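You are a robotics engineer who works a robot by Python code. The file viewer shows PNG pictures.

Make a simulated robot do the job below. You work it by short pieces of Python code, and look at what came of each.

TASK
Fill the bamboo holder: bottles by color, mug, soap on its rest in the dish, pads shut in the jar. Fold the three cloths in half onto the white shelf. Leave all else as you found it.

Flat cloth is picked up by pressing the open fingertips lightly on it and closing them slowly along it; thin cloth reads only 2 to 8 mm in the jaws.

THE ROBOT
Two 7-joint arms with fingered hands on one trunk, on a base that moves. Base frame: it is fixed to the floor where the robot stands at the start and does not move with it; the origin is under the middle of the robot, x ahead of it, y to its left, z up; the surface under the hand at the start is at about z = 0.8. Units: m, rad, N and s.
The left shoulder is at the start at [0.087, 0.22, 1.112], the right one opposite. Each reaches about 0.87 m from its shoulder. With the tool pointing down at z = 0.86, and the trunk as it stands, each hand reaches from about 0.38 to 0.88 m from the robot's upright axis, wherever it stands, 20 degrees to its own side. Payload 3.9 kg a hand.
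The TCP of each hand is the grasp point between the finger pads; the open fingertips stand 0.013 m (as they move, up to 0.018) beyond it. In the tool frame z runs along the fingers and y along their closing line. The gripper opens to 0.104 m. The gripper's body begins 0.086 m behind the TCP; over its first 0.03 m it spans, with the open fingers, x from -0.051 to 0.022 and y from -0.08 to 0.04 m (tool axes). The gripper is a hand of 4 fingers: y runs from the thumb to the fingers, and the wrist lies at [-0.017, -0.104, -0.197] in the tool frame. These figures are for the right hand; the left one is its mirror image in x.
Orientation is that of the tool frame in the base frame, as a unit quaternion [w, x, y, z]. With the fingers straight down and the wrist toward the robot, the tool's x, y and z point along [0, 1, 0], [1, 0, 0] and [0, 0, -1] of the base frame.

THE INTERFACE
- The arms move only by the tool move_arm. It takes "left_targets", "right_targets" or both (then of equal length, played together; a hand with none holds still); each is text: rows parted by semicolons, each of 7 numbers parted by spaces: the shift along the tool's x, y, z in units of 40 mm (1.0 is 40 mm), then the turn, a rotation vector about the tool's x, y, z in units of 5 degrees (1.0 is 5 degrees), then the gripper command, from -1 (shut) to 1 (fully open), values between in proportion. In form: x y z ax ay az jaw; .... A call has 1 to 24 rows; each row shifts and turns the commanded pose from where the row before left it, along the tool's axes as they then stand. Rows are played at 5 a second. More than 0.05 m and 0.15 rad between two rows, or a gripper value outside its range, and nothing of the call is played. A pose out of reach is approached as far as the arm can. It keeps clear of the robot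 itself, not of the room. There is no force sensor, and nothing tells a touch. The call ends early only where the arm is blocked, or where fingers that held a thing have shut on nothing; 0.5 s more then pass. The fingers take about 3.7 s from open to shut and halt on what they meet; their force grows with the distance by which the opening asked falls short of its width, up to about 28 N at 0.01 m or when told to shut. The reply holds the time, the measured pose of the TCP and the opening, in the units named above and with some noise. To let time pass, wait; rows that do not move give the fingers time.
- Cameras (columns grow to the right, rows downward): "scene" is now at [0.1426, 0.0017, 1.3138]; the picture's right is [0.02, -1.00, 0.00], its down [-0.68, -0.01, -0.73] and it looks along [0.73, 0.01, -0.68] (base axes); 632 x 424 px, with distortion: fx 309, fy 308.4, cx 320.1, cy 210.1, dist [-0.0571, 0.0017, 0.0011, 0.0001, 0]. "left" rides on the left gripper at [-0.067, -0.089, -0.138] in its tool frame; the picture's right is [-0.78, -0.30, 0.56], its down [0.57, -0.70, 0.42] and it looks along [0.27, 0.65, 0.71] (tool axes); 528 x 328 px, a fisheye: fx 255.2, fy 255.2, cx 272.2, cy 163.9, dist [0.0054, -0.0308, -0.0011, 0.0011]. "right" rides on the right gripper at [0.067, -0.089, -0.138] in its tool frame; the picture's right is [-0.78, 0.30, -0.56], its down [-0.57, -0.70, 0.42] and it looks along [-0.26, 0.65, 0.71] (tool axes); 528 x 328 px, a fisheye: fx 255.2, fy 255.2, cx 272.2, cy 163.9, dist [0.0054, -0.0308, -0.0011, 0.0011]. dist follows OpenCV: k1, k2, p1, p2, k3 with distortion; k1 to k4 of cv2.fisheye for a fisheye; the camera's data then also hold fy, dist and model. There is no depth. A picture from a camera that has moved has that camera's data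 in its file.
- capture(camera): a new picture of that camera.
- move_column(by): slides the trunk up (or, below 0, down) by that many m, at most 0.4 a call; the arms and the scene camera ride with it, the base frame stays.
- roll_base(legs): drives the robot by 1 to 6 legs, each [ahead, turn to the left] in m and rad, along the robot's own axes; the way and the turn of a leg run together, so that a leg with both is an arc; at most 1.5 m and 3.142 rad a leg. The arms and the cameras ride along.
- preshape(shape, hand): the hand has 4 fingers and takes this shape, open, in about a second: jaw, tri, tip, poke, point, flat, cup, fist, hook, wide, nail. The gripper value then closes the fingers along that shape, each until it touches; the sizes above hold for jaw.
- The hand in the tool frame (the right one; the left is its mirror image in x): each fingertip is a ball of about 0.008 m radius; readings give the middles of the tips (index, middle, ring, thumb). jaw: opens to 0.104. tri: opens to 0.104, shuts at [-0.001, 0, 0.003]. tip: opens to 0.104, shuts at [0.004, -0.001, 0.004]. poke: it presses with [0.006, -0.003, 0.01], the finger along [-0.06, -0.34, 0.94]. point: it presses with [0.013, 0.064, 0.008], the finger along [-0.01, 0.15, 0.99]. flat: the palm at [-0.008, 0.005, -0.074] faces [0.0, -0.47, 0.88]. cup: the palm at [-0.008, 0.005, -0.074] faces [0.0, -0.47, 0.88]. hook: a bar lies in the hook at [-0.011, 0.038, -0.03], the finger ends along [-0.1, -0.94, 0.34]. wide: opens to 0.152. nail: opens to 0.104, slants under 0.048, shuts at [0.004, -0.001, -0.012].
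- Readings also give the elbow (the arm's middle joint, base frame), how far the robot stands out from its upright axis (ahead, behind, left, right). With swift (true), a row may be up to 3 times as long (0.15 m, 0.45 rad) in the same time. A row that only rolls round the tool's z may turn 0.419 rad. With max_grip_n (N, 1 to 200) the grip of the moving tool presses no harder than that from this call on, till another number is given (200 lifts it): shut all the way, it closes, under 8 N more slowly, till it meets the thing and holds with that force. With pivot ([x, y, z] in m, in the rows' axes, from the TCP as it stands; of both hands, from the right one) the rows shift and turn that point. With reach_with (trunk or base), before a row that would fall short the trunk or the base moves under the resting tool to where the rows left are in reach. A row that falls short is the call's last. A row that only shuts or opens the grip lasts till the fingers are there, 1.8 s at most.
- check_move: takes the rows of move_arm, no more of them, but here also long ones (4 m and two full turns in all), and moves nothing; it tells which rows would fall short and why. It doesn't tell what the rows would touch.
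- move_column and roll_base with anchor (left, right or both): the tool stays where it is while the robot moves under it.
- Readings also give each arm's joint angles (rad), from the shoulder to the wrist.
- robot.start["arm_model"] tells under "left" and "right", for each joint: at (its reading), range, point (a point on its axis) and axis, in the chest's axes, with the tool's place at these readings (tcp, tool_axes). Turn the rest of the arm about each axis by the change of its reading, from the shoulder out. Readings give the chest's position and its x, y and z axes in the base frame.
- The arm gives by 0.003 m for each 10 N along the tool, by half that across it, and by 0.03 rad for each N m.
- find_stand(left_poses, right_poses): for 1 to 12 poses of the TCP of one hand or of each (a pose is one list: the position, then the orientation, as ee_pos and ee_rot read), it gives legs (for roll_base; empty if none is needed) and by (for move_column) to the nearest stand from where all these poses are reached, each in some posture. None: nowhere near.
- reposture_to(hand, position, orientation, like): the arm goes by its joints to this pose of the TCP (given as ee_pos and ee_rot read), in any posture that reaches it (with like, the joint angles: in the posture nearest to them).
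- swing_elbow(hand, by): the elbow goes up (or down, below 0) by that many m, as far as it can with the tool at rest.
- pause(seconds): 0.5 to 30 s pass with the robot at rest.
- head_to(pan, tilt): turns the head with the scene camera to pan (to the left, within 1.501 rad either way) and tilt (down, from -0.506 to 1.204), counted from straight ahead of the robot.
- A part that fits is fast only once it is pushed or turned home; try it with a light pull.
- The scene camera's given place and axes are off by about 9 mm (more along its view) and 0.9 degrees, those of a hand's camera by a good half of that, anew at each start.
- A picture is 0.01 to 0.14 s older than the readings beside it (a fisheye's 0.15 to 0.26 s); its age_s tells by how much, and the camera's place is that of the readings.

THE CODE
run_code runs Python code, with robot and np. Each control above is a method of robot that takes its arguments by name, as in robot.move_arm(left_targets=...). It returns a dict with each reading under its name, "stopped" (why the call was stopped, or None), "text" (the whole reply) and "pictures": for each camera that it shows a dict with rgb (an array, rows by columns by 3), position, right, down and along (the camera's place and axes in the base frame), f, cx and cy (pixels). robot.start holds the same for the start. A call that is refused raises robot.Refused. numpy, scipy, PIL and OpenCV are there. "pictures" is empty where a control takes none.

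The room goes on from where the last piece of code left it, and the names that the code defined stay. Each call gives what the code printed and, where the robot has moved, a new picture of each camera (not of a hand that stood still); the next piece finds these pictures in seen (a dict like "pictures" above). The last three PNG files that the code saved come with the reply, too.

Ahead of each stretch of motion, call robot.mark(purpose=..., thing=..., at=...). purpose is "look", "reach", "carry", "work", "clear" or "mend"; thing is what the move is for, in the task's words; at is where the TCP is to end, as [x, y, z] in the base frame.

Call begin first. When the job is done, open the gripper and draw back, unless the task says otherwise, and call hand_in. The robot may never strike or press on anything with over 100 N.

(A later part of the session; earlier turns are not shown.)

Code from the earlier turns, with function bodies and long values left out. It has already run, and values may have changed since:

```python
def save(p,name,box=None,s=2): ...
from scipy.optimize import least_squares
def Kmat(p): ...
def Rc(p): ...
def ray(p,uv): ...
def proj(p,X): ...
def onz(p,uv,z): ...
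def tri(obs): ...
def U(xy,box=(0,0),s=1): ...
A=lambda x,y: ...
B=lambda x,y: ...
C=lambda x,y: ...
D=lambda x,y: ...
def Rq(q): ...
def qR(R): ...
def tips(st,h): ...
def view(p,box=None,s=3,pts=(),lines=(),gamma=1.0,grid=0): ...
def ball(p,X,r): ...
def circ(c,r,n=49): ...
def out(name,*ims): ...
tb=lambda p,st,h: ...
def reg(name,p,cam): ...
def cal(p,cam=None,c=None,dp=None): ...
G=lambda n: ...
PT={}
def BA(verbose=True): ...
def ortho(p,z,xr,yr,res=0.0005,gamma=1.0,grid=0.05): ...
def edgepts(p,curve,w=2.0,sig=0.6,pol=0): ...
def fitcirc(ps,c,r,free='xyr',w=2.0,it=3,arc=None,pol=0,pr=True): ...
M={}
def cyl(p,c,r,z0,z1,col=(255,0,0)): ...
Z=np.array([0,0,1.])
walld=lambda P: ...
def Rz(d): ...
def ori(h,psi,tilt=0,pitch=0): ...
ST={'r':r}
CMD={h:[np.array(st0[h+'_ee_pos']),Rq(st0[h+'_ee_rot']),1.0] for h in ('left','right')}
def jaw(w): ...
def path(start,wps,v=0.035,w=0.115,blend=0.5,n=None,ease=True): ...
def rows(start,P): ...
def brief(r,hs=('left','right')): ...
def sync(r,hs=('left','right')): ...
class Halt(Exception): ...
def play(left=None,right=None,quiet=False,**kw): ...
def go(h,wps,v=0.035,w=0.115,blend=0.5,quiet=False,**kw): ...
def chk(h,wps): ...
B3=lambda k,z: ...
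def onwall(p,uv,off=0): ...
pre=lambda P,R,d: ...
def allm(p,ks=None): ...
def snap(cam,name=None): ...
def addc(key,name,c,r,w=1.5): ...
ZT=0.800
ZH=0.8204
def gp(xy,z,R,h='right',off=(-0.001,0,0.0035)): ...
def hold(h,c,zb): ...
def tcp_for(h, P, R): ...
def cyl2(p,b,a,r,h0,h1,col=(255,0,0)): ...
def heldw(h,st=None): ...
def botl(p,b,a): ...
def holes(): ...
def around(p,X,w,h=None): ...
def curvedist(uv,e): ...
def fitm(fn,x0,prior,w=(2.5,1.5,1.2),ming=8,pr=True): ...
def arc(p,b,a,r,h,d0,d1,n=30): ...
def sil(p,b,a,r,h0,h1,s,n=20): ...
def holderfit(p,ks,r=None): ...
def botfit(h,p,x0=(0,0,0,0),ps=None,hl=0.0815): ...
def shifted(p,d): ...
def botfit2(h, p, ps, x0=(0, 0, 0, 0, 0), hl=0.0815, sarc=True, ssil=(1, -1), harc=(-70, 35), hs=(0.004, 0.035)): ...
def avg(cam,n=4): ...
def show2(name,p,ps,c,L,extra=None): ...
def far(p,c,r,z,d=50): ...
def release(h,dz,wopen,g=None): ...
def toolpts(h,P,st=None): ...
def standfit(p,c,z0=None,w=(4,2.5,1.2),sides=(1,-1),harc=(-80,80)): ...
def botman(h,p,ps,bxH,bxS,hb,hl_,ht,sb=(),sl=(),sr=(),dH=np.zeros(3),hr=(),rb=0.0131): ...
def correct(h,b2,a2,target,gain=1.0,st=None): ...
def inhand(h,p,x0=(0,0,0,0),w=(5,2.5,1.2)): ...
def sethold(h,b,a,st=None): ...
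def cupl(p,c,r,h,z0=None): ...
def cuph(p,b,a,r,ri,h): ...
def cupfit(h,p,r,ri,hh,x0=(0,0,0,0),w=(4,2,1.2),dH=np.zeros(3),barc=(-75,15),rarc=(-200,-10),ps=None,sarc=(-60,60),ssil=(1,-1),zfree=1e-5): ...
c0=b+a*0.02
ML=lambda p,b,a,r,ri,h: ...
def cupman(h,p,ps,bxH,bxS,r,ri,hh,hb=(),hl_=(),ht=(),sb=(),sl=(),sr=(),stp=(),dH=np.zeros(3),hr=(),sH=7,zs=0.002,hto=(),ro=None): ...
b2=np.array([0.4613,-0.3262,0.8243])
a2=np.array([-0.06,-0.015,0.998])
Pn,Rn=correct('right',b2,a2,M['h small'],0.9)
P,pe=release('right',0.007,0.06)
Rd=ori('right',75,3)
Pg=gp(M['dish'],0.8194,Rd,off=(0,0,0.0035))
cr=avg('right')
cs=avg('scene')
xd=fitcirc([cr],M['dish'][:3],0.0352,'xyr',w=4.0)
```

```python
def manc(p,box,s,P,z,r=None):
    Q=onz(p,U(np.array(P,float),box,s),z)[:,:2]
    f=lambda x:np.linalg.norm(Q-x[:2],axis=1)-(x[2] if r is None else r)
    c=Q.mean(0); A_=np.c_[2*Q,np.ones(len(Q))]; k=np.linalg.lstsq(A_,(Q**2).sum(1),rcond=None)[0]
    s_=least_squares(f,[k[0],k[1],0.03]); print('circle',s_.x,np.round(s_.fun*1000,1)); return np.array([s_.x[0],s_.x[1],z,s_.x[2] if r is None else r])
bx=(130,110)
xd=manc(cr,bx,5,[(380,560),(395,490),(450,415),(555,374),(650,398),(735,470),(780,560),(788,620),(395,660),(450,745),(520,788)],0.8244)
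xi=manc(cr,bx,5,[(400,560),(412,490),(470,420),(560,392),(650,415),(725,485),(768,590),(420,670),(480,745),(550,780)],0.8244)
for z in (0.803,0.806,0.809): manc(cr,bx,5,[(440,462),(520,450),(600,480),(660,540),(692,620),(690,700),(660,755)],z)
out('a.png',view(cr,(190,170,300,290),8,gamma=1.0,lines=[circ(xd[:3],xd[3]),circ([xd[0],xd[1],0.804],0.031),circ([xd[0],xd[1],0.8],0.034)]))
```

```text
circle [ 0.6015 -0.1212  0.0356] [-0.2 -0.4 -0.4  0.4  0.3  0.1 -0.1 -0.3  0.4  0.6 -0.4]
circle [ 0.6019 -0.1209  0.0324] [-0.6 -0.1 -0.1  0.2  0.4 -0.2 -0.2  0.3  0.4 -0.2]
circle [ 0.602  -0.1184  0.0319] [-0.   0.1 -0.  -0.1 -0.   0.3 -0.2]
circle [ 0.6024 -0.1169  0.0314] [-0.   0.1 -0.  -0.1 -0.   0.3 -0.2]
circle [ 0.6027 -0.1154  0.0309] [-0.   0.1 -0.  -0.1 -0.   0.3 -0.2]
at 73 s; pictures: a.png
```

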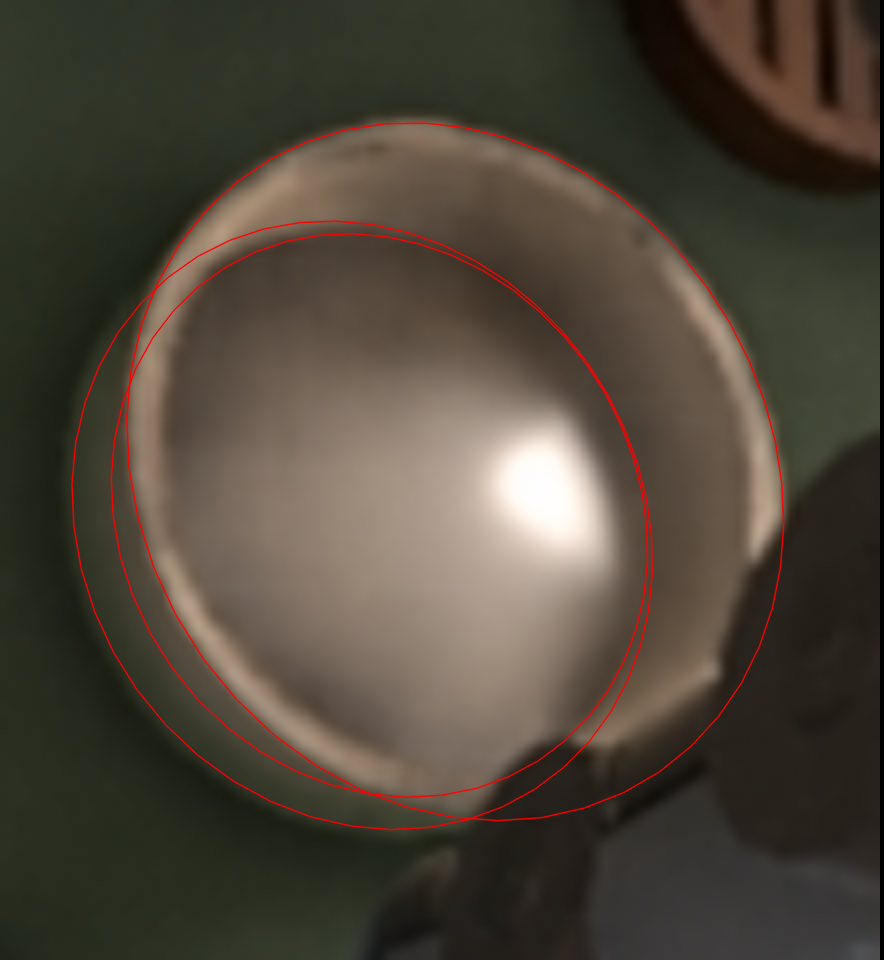

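```python
Pg=gp(xd,0.8194,Rd,off=(0,0,0.0035))
robot.mark(purpose="reach",thing="dish",at=Pg.tolist())
go('right',[(Pg,Rd,jaw(0.084))],v=0.018,quiet=True)
r=play(right=[(Pg,Rd,-1.0)],max_grip_n=10); print(r['right_fingertips'])
hold('right',xd,ZT)
cr=avg('right'); cs=avg('scene'); b,a=heldw('right')
out('a.png',view(cr,around(cr,b+a*0.02,75),6,gamma=.7,lines=cuph(cr,b,a,0.035,0.0324,0.0244)),view(cs,around(cs,b+a*0.02,30,35),12,gamma=.6))
```

```text
t 76.4 stopped None
 right [0.6017, -0.1218, 0.8224] err mm [ 0.4 -0.6 -0.5] deg [-0.1  0.1  0.3] w 0.0607 q [ 1.51  0.71 -1.55  1.37 -2.    1.66 -0.92] elb [ 0.37 -0.3   1.13]
[[0.0102, 0.0368, 0.0042], [-0.0105, 0.0383, 0.0037], [-0.0296, -0.0069, -0.0595], [-0.0008, -0.04, 0.0029]]
at 76 s; pictures: scene, right, a.png
```

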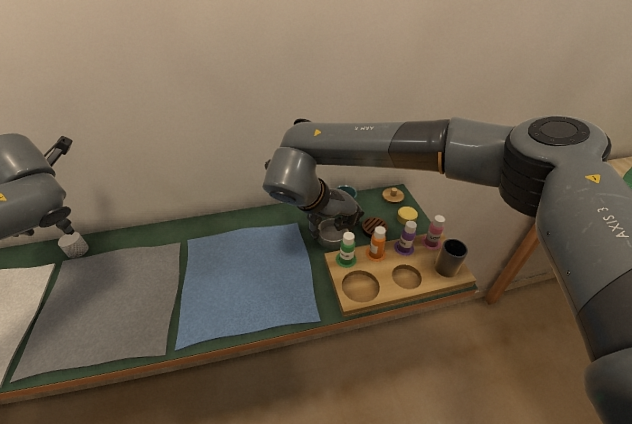

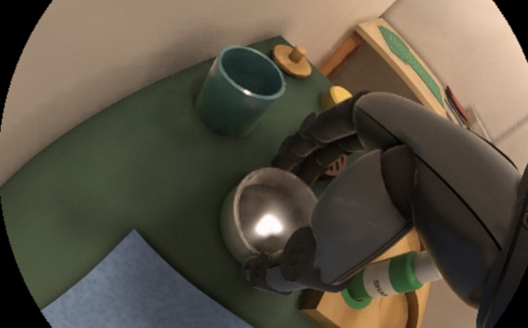

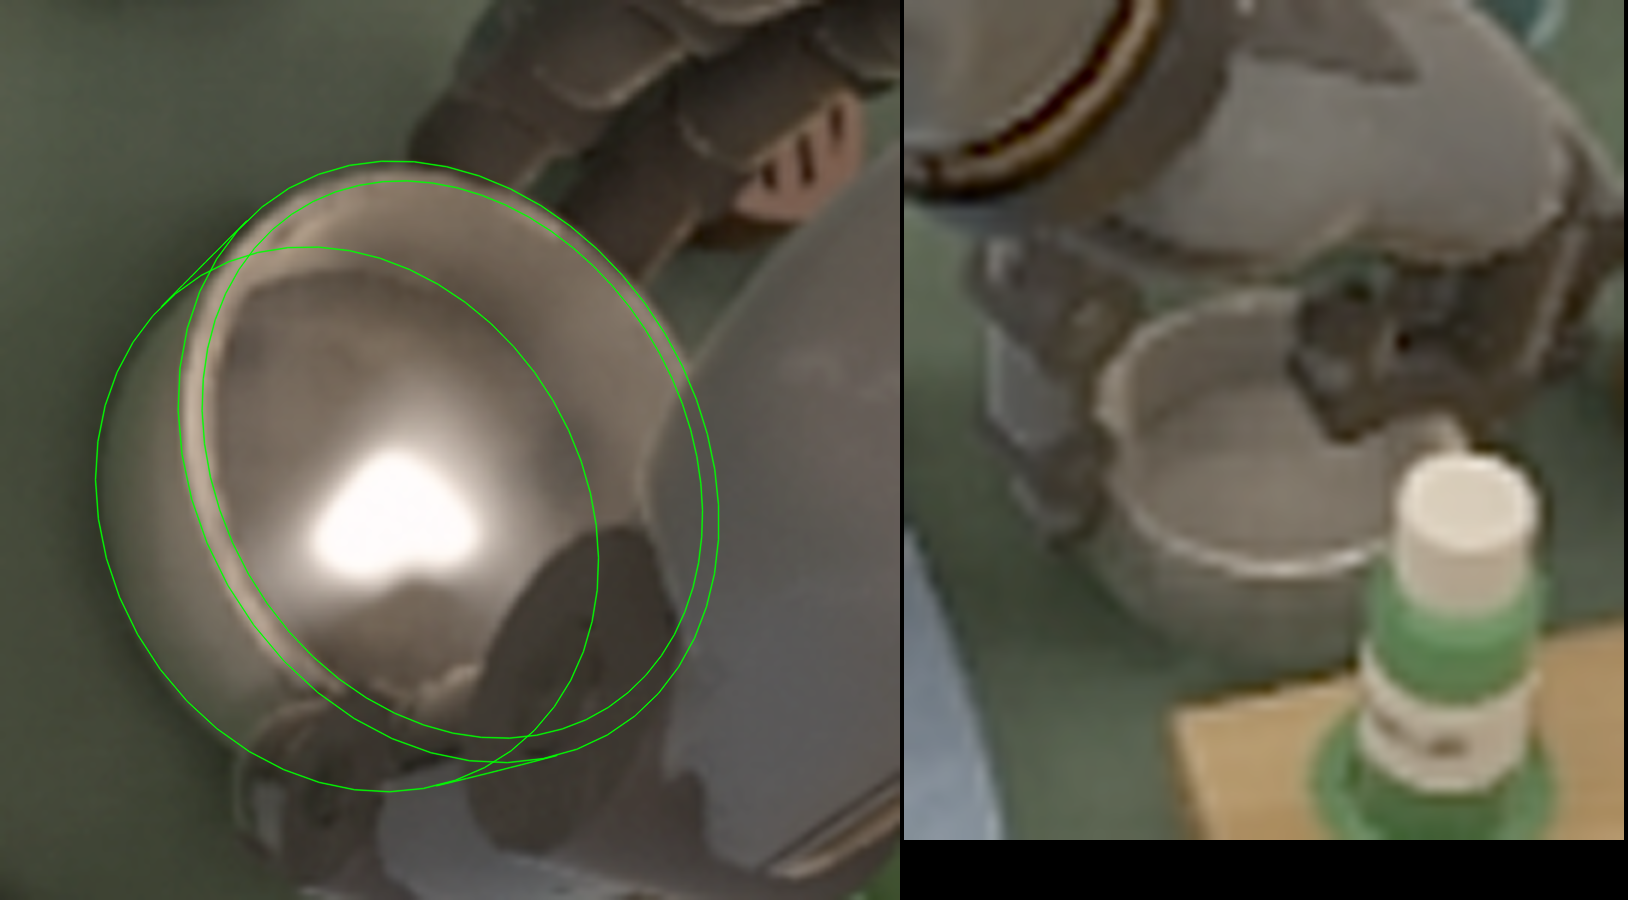

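```python
Ph,Rh=tcp_for('right',B3('h big',ZH+0.005),ori('right',78,3))
robot.mark(purpose="carry",thing="dish",at=(Ph-[0,0,0.017]).tolist())
r=go('right',[(Pg+[0,0,0.04],None,None,0.6),(Pg+[-0.005,0,0.112],None,None),(np.array([Ph[0]-0.004,Ph[1],0.936]),Rh,None),(Ph+[-0.003,0,0.03],Rh,None,0.9),(Ph,Rh,None,0.5)],v=0.035)
cr=avg('right'); cs=avg('scene'); b,a=heldw('right'); print(r['right_fingertips'])
dH=holderfit(cr,['h green o','h orange o','h purple o']); dS=holderfit(cs,['h green o','h mid','h orange o','h pink o'])
cr2=shifted(cr,dH); cs2=shifted(cs,dS); c0=b+a*0.01; bxH=around(cr2,c0,70); bxS=around(cs2,c0,30,35)
def show3(name,p,ps,bxH,bxS,L,ex,sH=6,g=.7):
    out(name,view(p,bxH,sH,gamma=g,lines=[(l[1],(0,255,0)) for l in L if l[0] is p]+ex),view(ps,bxS,12,gamma=g,lines=[(l[1],(0,255,0)) for l in L if l[0] is ps]+ex))
show3('b.png',cr2,cs2,bxH,bxS,ML(cr2,b-dH,a,.0345,.0324,.0244)+ML(cs2,b-dH,a,.0345,.0324,.0244),holes()); show3('c.png',cr2,cs2,bxH,bxS,[],[])
print(b-dH,a,M['h big'])
```

```text
t 79.5 stopped None
 right [0.4503, -0.1475, 0.8483] err mm [ 0.7 -0.7  0. ] deg [0.1 0.  0. ] w 0.0614 q [ 1.69  0.96 -1.74  1.98 -1.81  1.7  -0.51] elb [ 0.34 -0.36  1.2 ]
[[0.0102, 0.0368, 0.0042], [-0.0105, 0.0383, 0.0037], [-0.0298, -0.0051, -0.0634], [-0.0008, -0.04, 0.0029]]
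fit mm [-0.1 -0.9  0.8] med res px 0.29 [8, 9, 8]
fit mm [ 0.3  0.2 -0.4] med res px 0.21 [21, 45, 14, 35]
[ 0.4506 -0.1465  0.8246] [ 0.0001 -0.0023  1.    ] [ 0.4498 -0.1467  0.8204  0.0355]
at 79 s; pictures: scene, right, b.png, c.png
```

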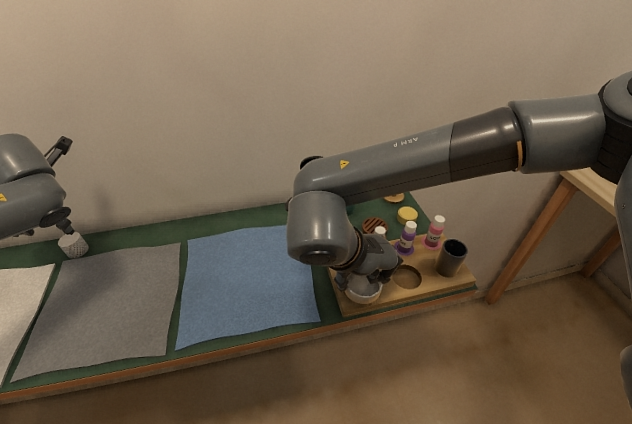

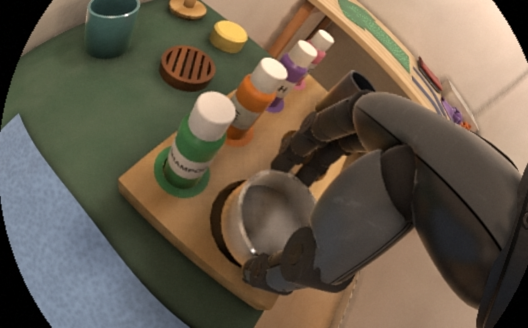

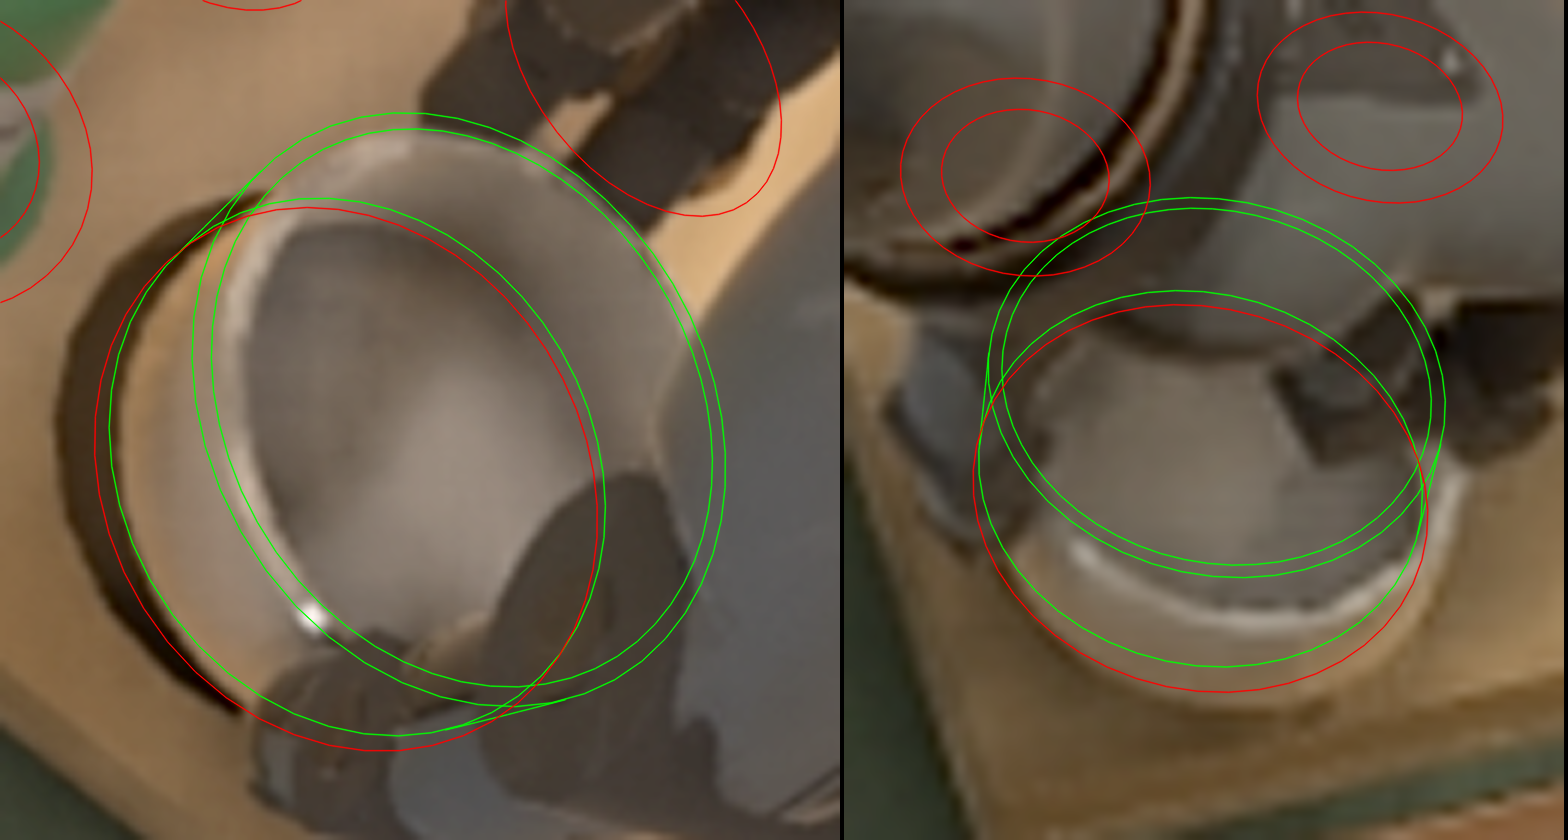

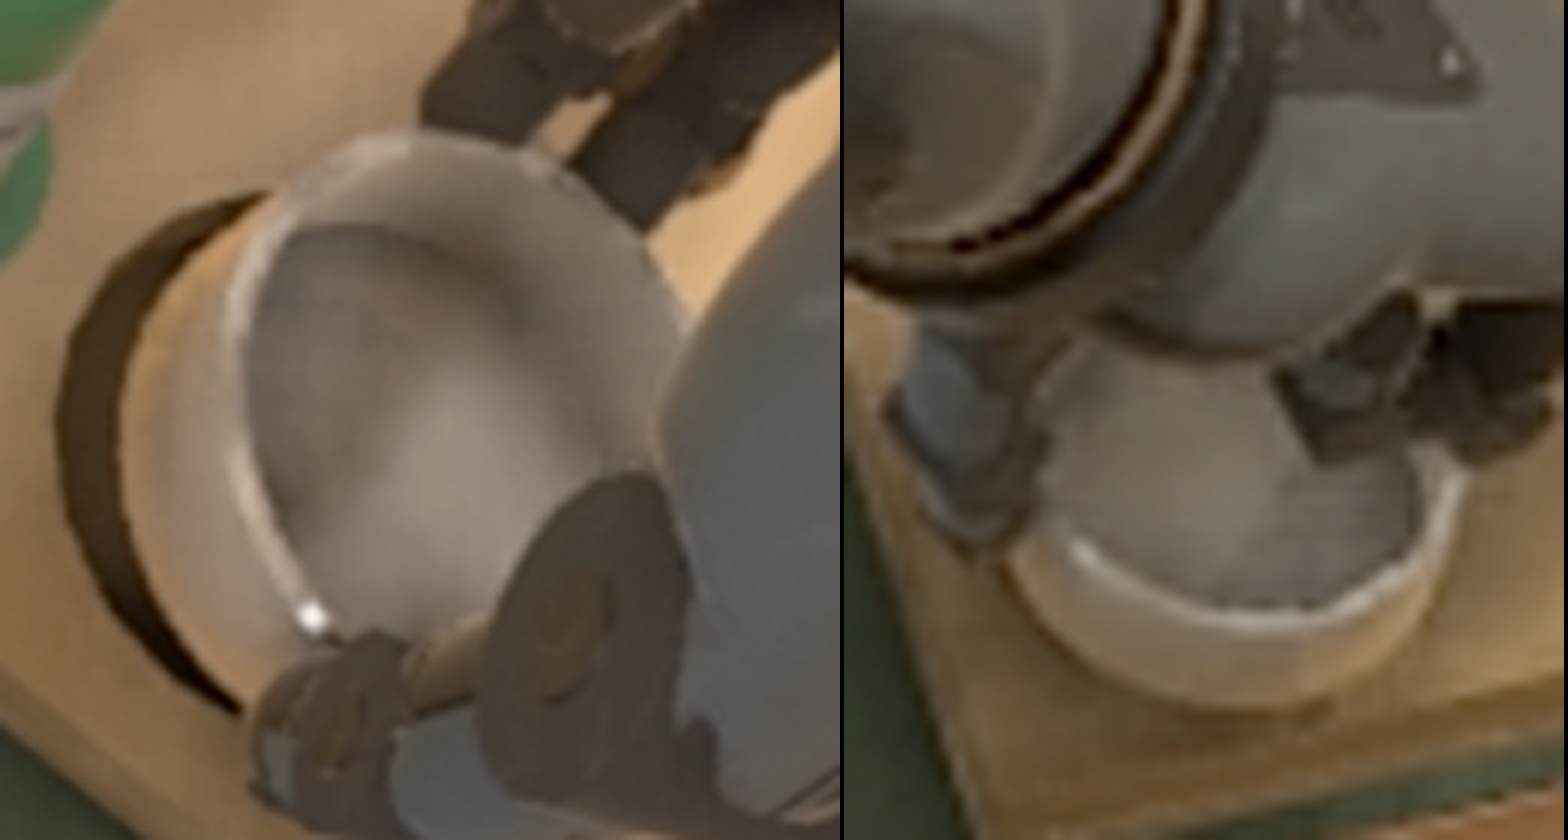

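```python
hp=U(np.array([(265,190),(200,203),(120,255),(70,340),(55,440),(75,545),(140,640),(235,715)],float),bxH,6)
def mandH(p,items,zs=0.003):
    def f(x): return np.concatenate([curvedist(proj(p,circ(M[k][:3]+x,M[k][3],200)),e)/0.4 for k,e in items]+[x/[.01,.01,zs]])
    s=least_squares(f,np.zeros(3),x_scale=0.001); print('dH',s.x*1000,np.round(s.fun*.4,1)); return s.x
d0=mandH(cr,[('h big',hp)])
fn=lambda x:[(cr,arc(cr,M['h green'][:3]+x,Z,0.021,0,-120,100,50)),(cr,arc(cr,M['h orange'][:3]+x,Z,0.021,0,-70,80,40)),(cr,arc(cr,M['h big'][:3]+x,Z,0.0355,0,-130,-5,50))]
dH=fitm(fn,d0,np.array([.004,.004,.003]))
cr2=shifted(cr,dH)
out('a.png',view(cr2,(100,40,340,320),4,gamma=.6,lines=holes()+[c[1]-dH for c in fn(dH)]+[np.array([PT[k] for k in ['holder NL','holder FL']]),np.linspace(PT['holder FL'],PT['holder FR'],30)]))
b2,a2,L=cupman('right',cr2,cs2,bxH,bxS,0.0342,0.0324,0.0244,hb=[(230,232),(170,280),(130,360),(122,450),(140,560),(190,655),(240,708)],
 hto=[(225,330),(245,240),(300,180),(380,133),(450,130),(540,152),(620,210),(680,300),(228,470),(260,560),(305,628)],ro=0.0353,
 sb=[(1010,565),(1070,645),(1160,695),(1250,708),(1350,680),(1420,610)],stp=[(1085,535),(1160,590),(1260,610),(1350,595),(1410,550),(1428,490)],dH=dH,sH=6,zs=0.003)
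print(b2,a2,M['h big'])
show3('b.png',cr2,cs2,bxH,bxS,L,holes())
```

```text
dH [4.3781 1.6498 1.5165] [-0.1 -0.   0.   0.2  0.  -0.5  0.3 -0.1  0.2  0.1  0.2]
fit mm [4.  2.1 1.4] med res px 0.29 [50, 17, 45]
[-1.5  3.7 -3.9  2.9  2.7] [-0.1 -0.6 -0.5  0.2 -0.1 -0.4 -0.6  0.4 -0.8  0.7  0.3  0.5 -0.7 -1.  -0.  -0.1 -0.   0.6  0.3 -0.2 -0.4 -0.7 -1.1 -1.3  0.8  0.4  0.4 -0.  -0.1
  1.  -0.1  0.4 -0.4  0.3  0.4]
[ 0.445  -0.1458  0.8267] [-0.0976 -0.0367  0.9945] [ 0.4498 -0.1467  0.8204  0.0355]
at 79 s; pictures: a.png, b.png
```

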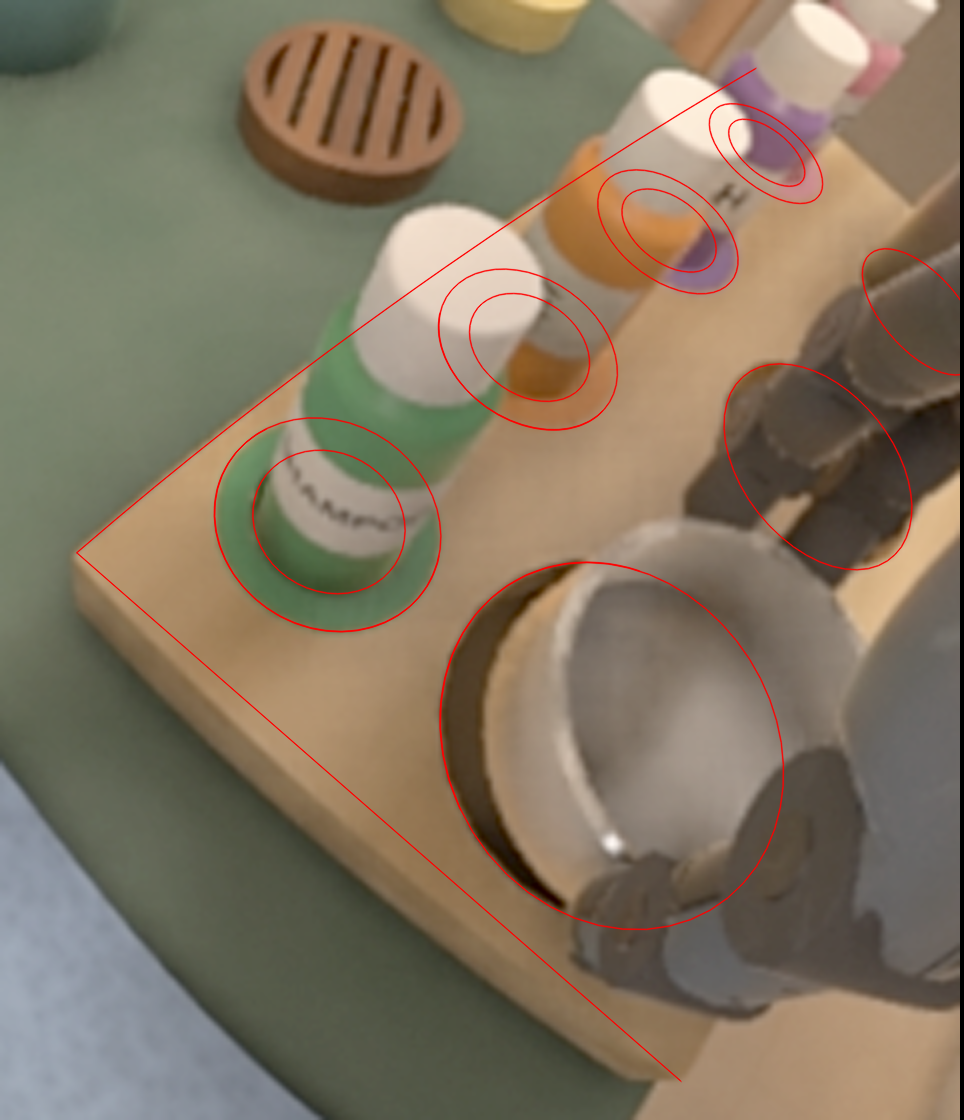

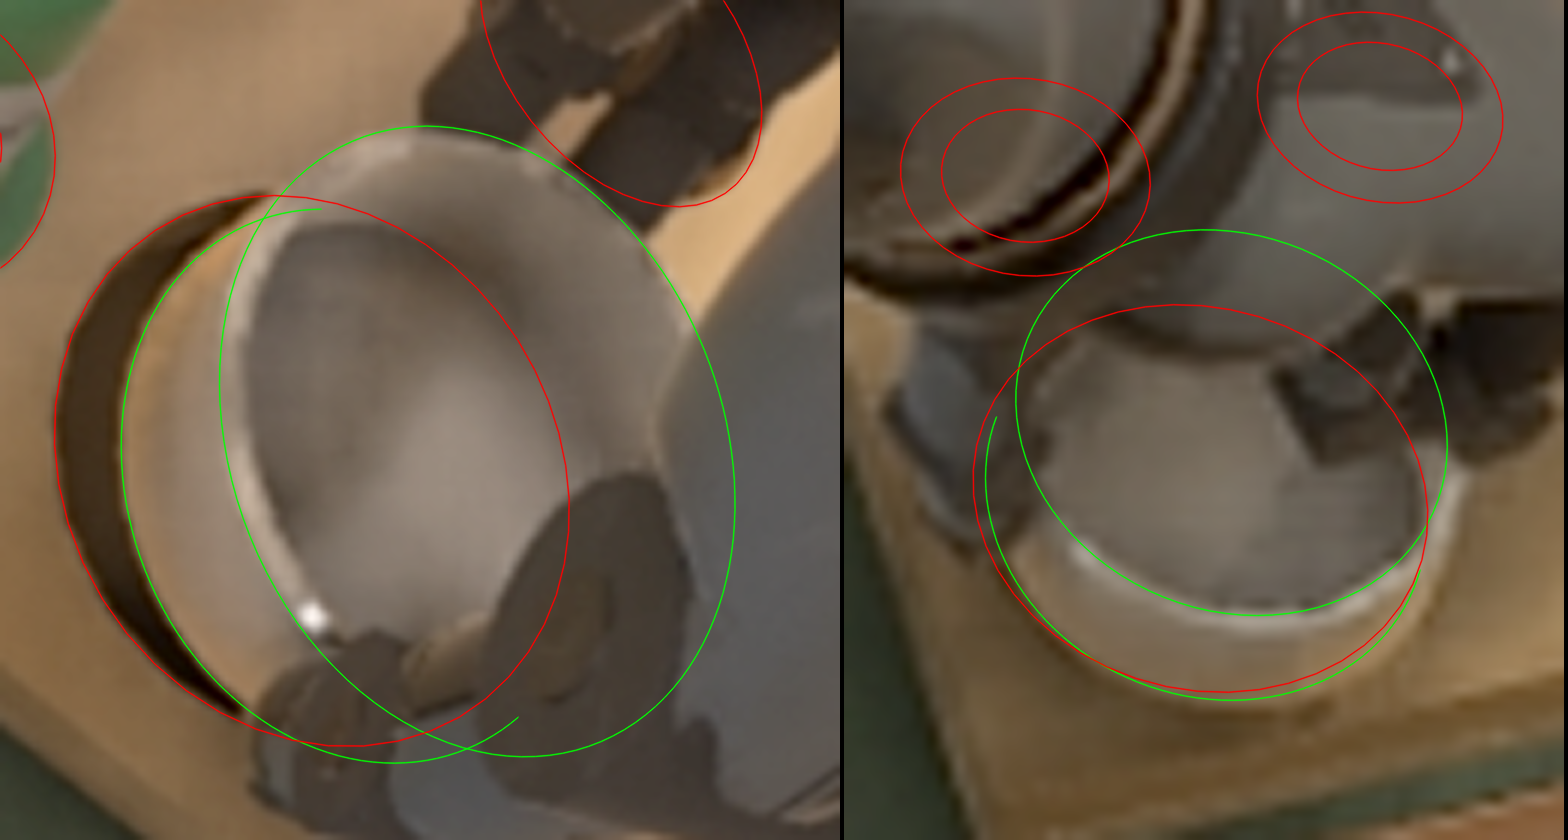

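```python
b2=np.array([0.4448,-0.1464,0.826]); a2=np.array([-0.095,-0.025,0.995])
sethold('right',b2+dH,a2)
Pn,Rn=correct('right',b2,a2,M['h big'],1.0)
Pn=Pn-[0,0,0.002]
r=go('right',[(Pn,Rn,None)],v=0.004,w=0.05)
cr=avg('right'); cs=avg('scene'); b,a=heldw('right')
fn=lambda x:[(cr,arc(cr,M['h green'][:3]+x,Z,0.021,0,-120,100,50)),(cr,arc(cr,M['h orange'][:3]+x,Z,0.021,0,-70,80,40)),(cr,arc(cr,M['h big'][:3]+x,Z,0.0355,0,-100,-15,30))]
dH=fitm(fn,dH,np.array([.004,.004,.003]))
cr2=shifted(cr,dH); cs2=shifted(cs,dS); c0=b-dH+a*0.01; bxH=around(cr2,c0,70); bxS=around(cs2,c0,30,35)
show3('b.png',cr2,cs2,bxH,bxS,ML(cr2,b-dH,a,.0342,.0324,.0244)+ML(cs2,b-dH,a,.0342,.0324,.0244),holes()); show3('c.png',cr2,cs2,bxH,bxS,[],[])
print(b-dH,a,M['h big'])
```

```text
t 80.5 stopped None
 right [0.4569, -0.1475, 0.8454] err mm [-0.1 -0.6 -0.3] deg [-0.1  0.2  0. ] w 0.0614 q [ 1.68  0.92 -1.73  1.88 -1.75  1.72 -0.62] elb [ 0.34 -0.35  1.19]
fit mm [ 3.6  1.7 -0.3] med res px 0.22 [50, 8, 20]
[ 0.4498 -0.1466  0.8249] [0.0037 0.0038 0.9998] [ 0.4498 -0.1467  0.8204  0.0355]
at 81 s; pictures: scene, right, b.png, c.png
```

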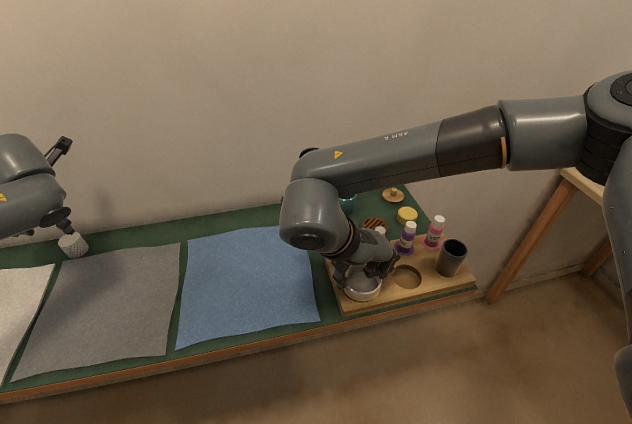

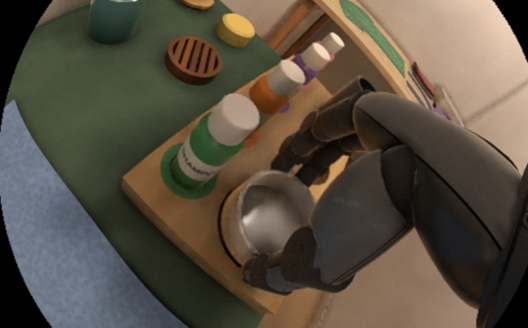

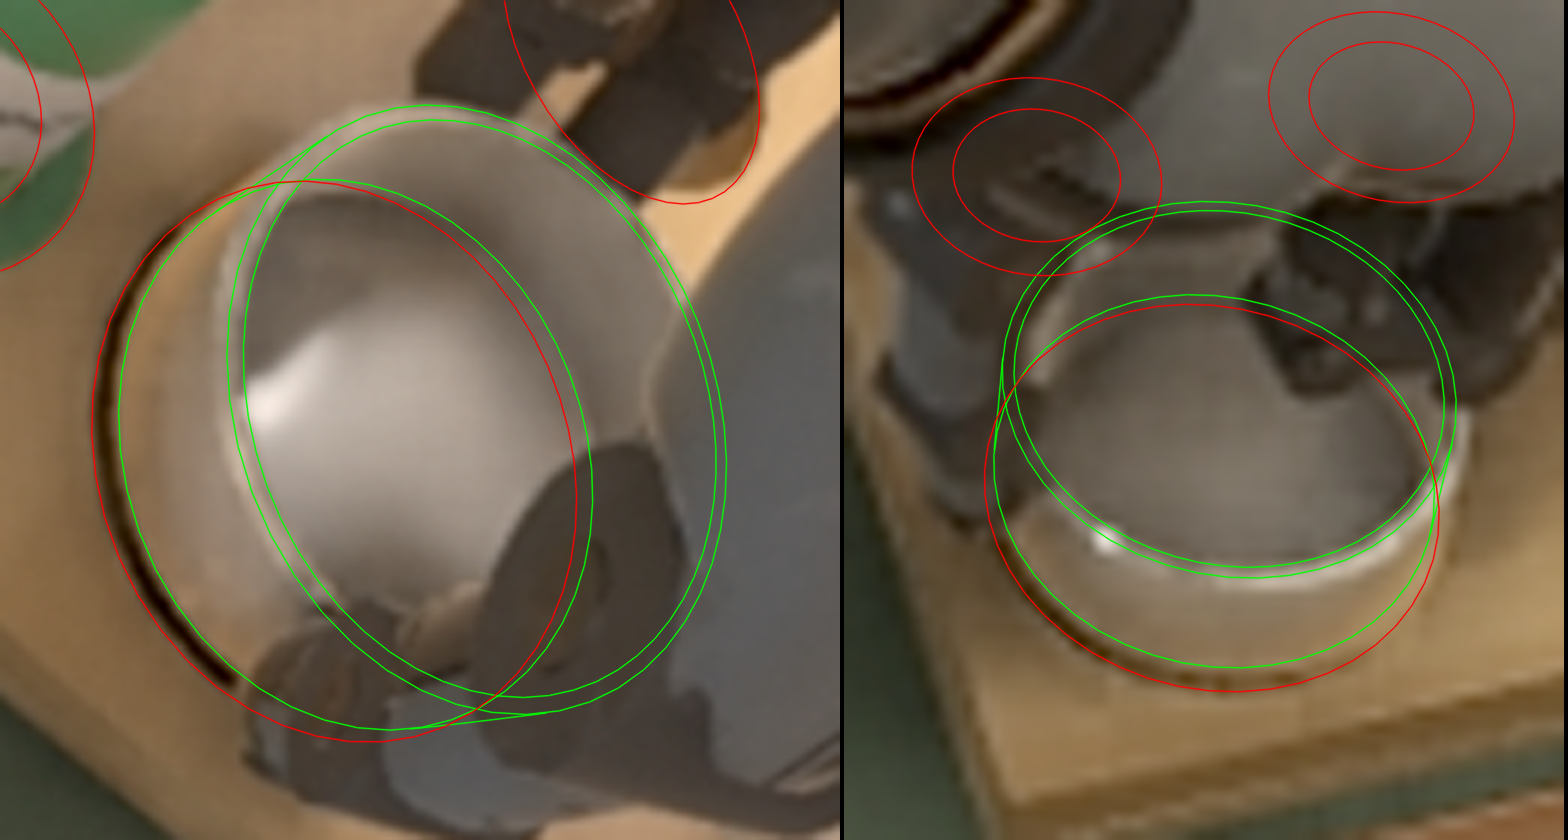

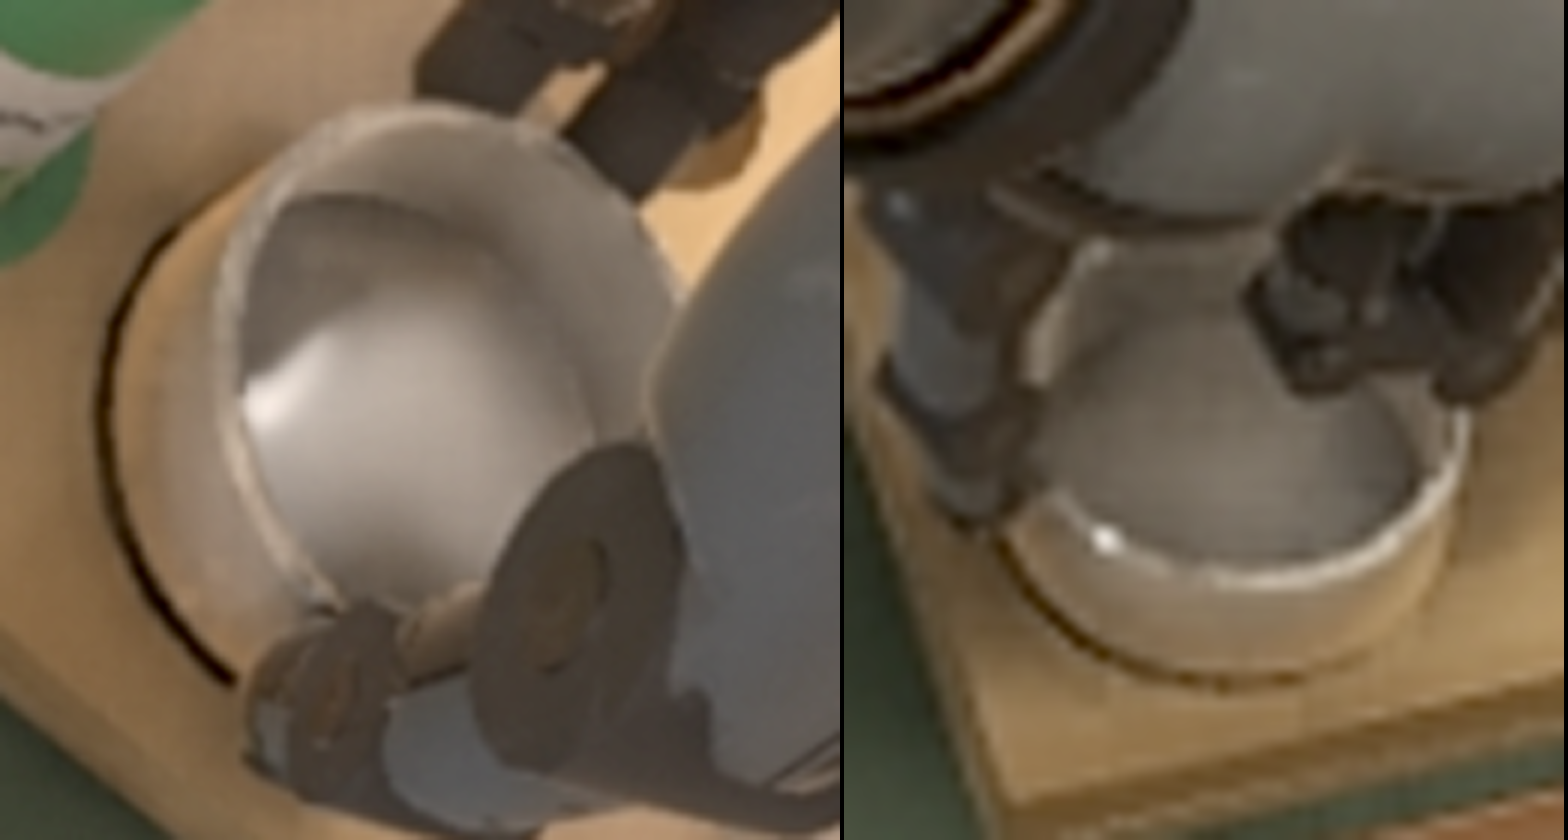

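```python
Pn=CMD['right'][0]+[0.0,0.0008,0]; Rn=CMD['right'][1]
r=play(right=[(Pn-[0,0,d],Rn,-1) for d in (0.0005,0.002,0.005,0.008,0.011,0.0125)])
cr=avg('right'); cs=avg('scene'); b,a=heldw('right')
show3('c.png',cr,cs,bxH,bxS,[],[]); print(r['right_fingertips'])
```

```text
t 81.9 stopped None
 right [0.4574, -0.1468, 0.8338] err mm [ 0.4 -0.7  0.6] deg [-0.2  0.2  0. ] w 0.0603 q [ 1.66  0.91 -1.74  1.87 -1.77  1.7  -0.61] elb [ 0.34 -0.35  1.18]
[[0.0102, 0.0368, 0.0042], [-0.0105, 0.0383, 0.0037], [-0.0298, -0.0051, -0.0634], [-0.0001, -0.0402, 0.0026]]
at 82 s; pictures: scene, right, c.png
```

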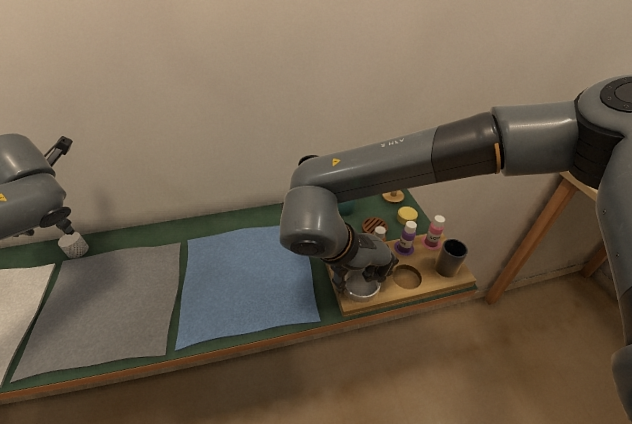

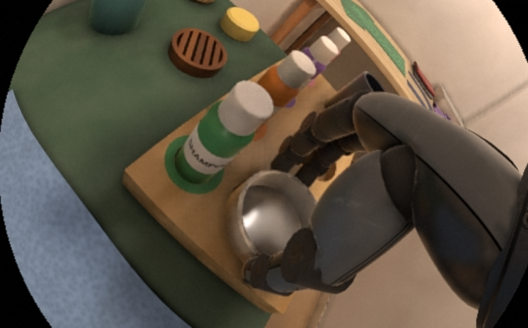

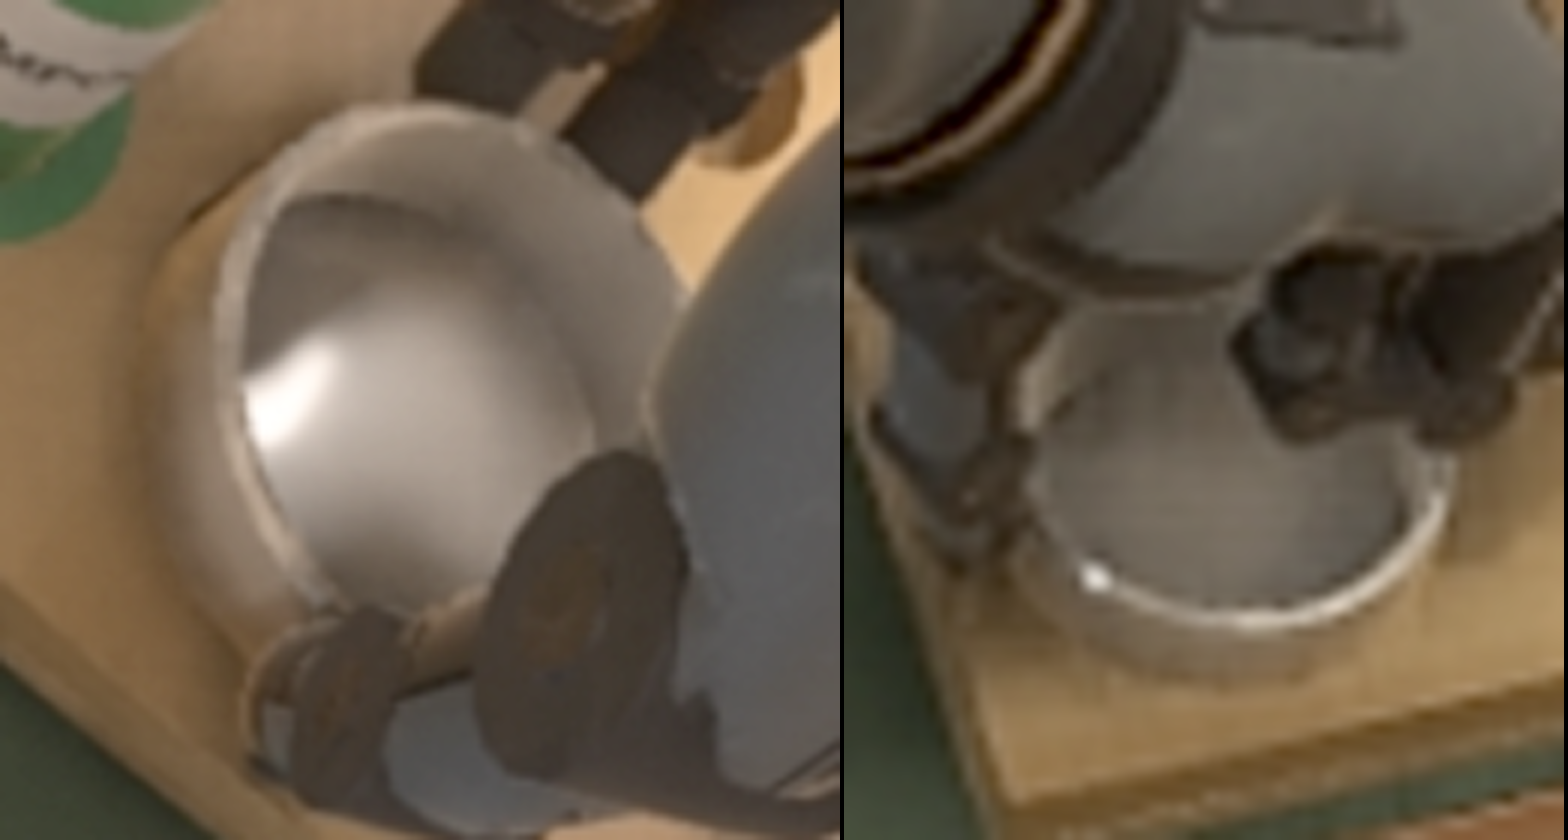

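```python
pe=CMD['right'][0]
robot.mark(purpose="clear",thing="dish",at=(pe+[0,0,0.09]).tolist())
r=play(right=[(pe,Rn,jaw(0.078))],quiet=True)
Rr=ori('right',78,0)
Pg=np.array([M['rest'][0]+0.002,M['rest'][1],0.811])
robot.mark(purpose="reach",thing="soap rest",at=Pg.tolist())
r=go('right',[(pe+[-0.003,0,0.09],None,None,0.8),(Pg+[0,0,0.115],Rr,None),(Pg+[0,0,0.035],Rr,None,0.8)],v=0.04)
cr=avg('right'); cs=avg('scene')
out('a.png',view(cr,(130,110,400,328),5,gamma=.8,lines=cupl(cr,M['rest'],0.0296,0.011)+cupl(cr,M['soap'],0.0232,0.0176)+tb(cr,ST['r'],'right')))
cs2=shifted(cs,dS)
out('b.png',view(cs2,bxS,12,gamma=.7,lines=[circ([*M['h big'][:2],0.8064+0.0244],0.0353)]))
```

```text
t 85.8 stopped None
 right [0.6086, -0.2222, 0.8457] err mm [ 0.  -0.  -0.3] deg [ 0.1  0.  -0.1] w 0.0766 q [ 1.63  0.92 -1.74  1.41 -1.85  1.55 -1.03] elb [ 0.34 -0.35  1.18]
at 86 s; pictures: scene, right, a.png, b.png
```

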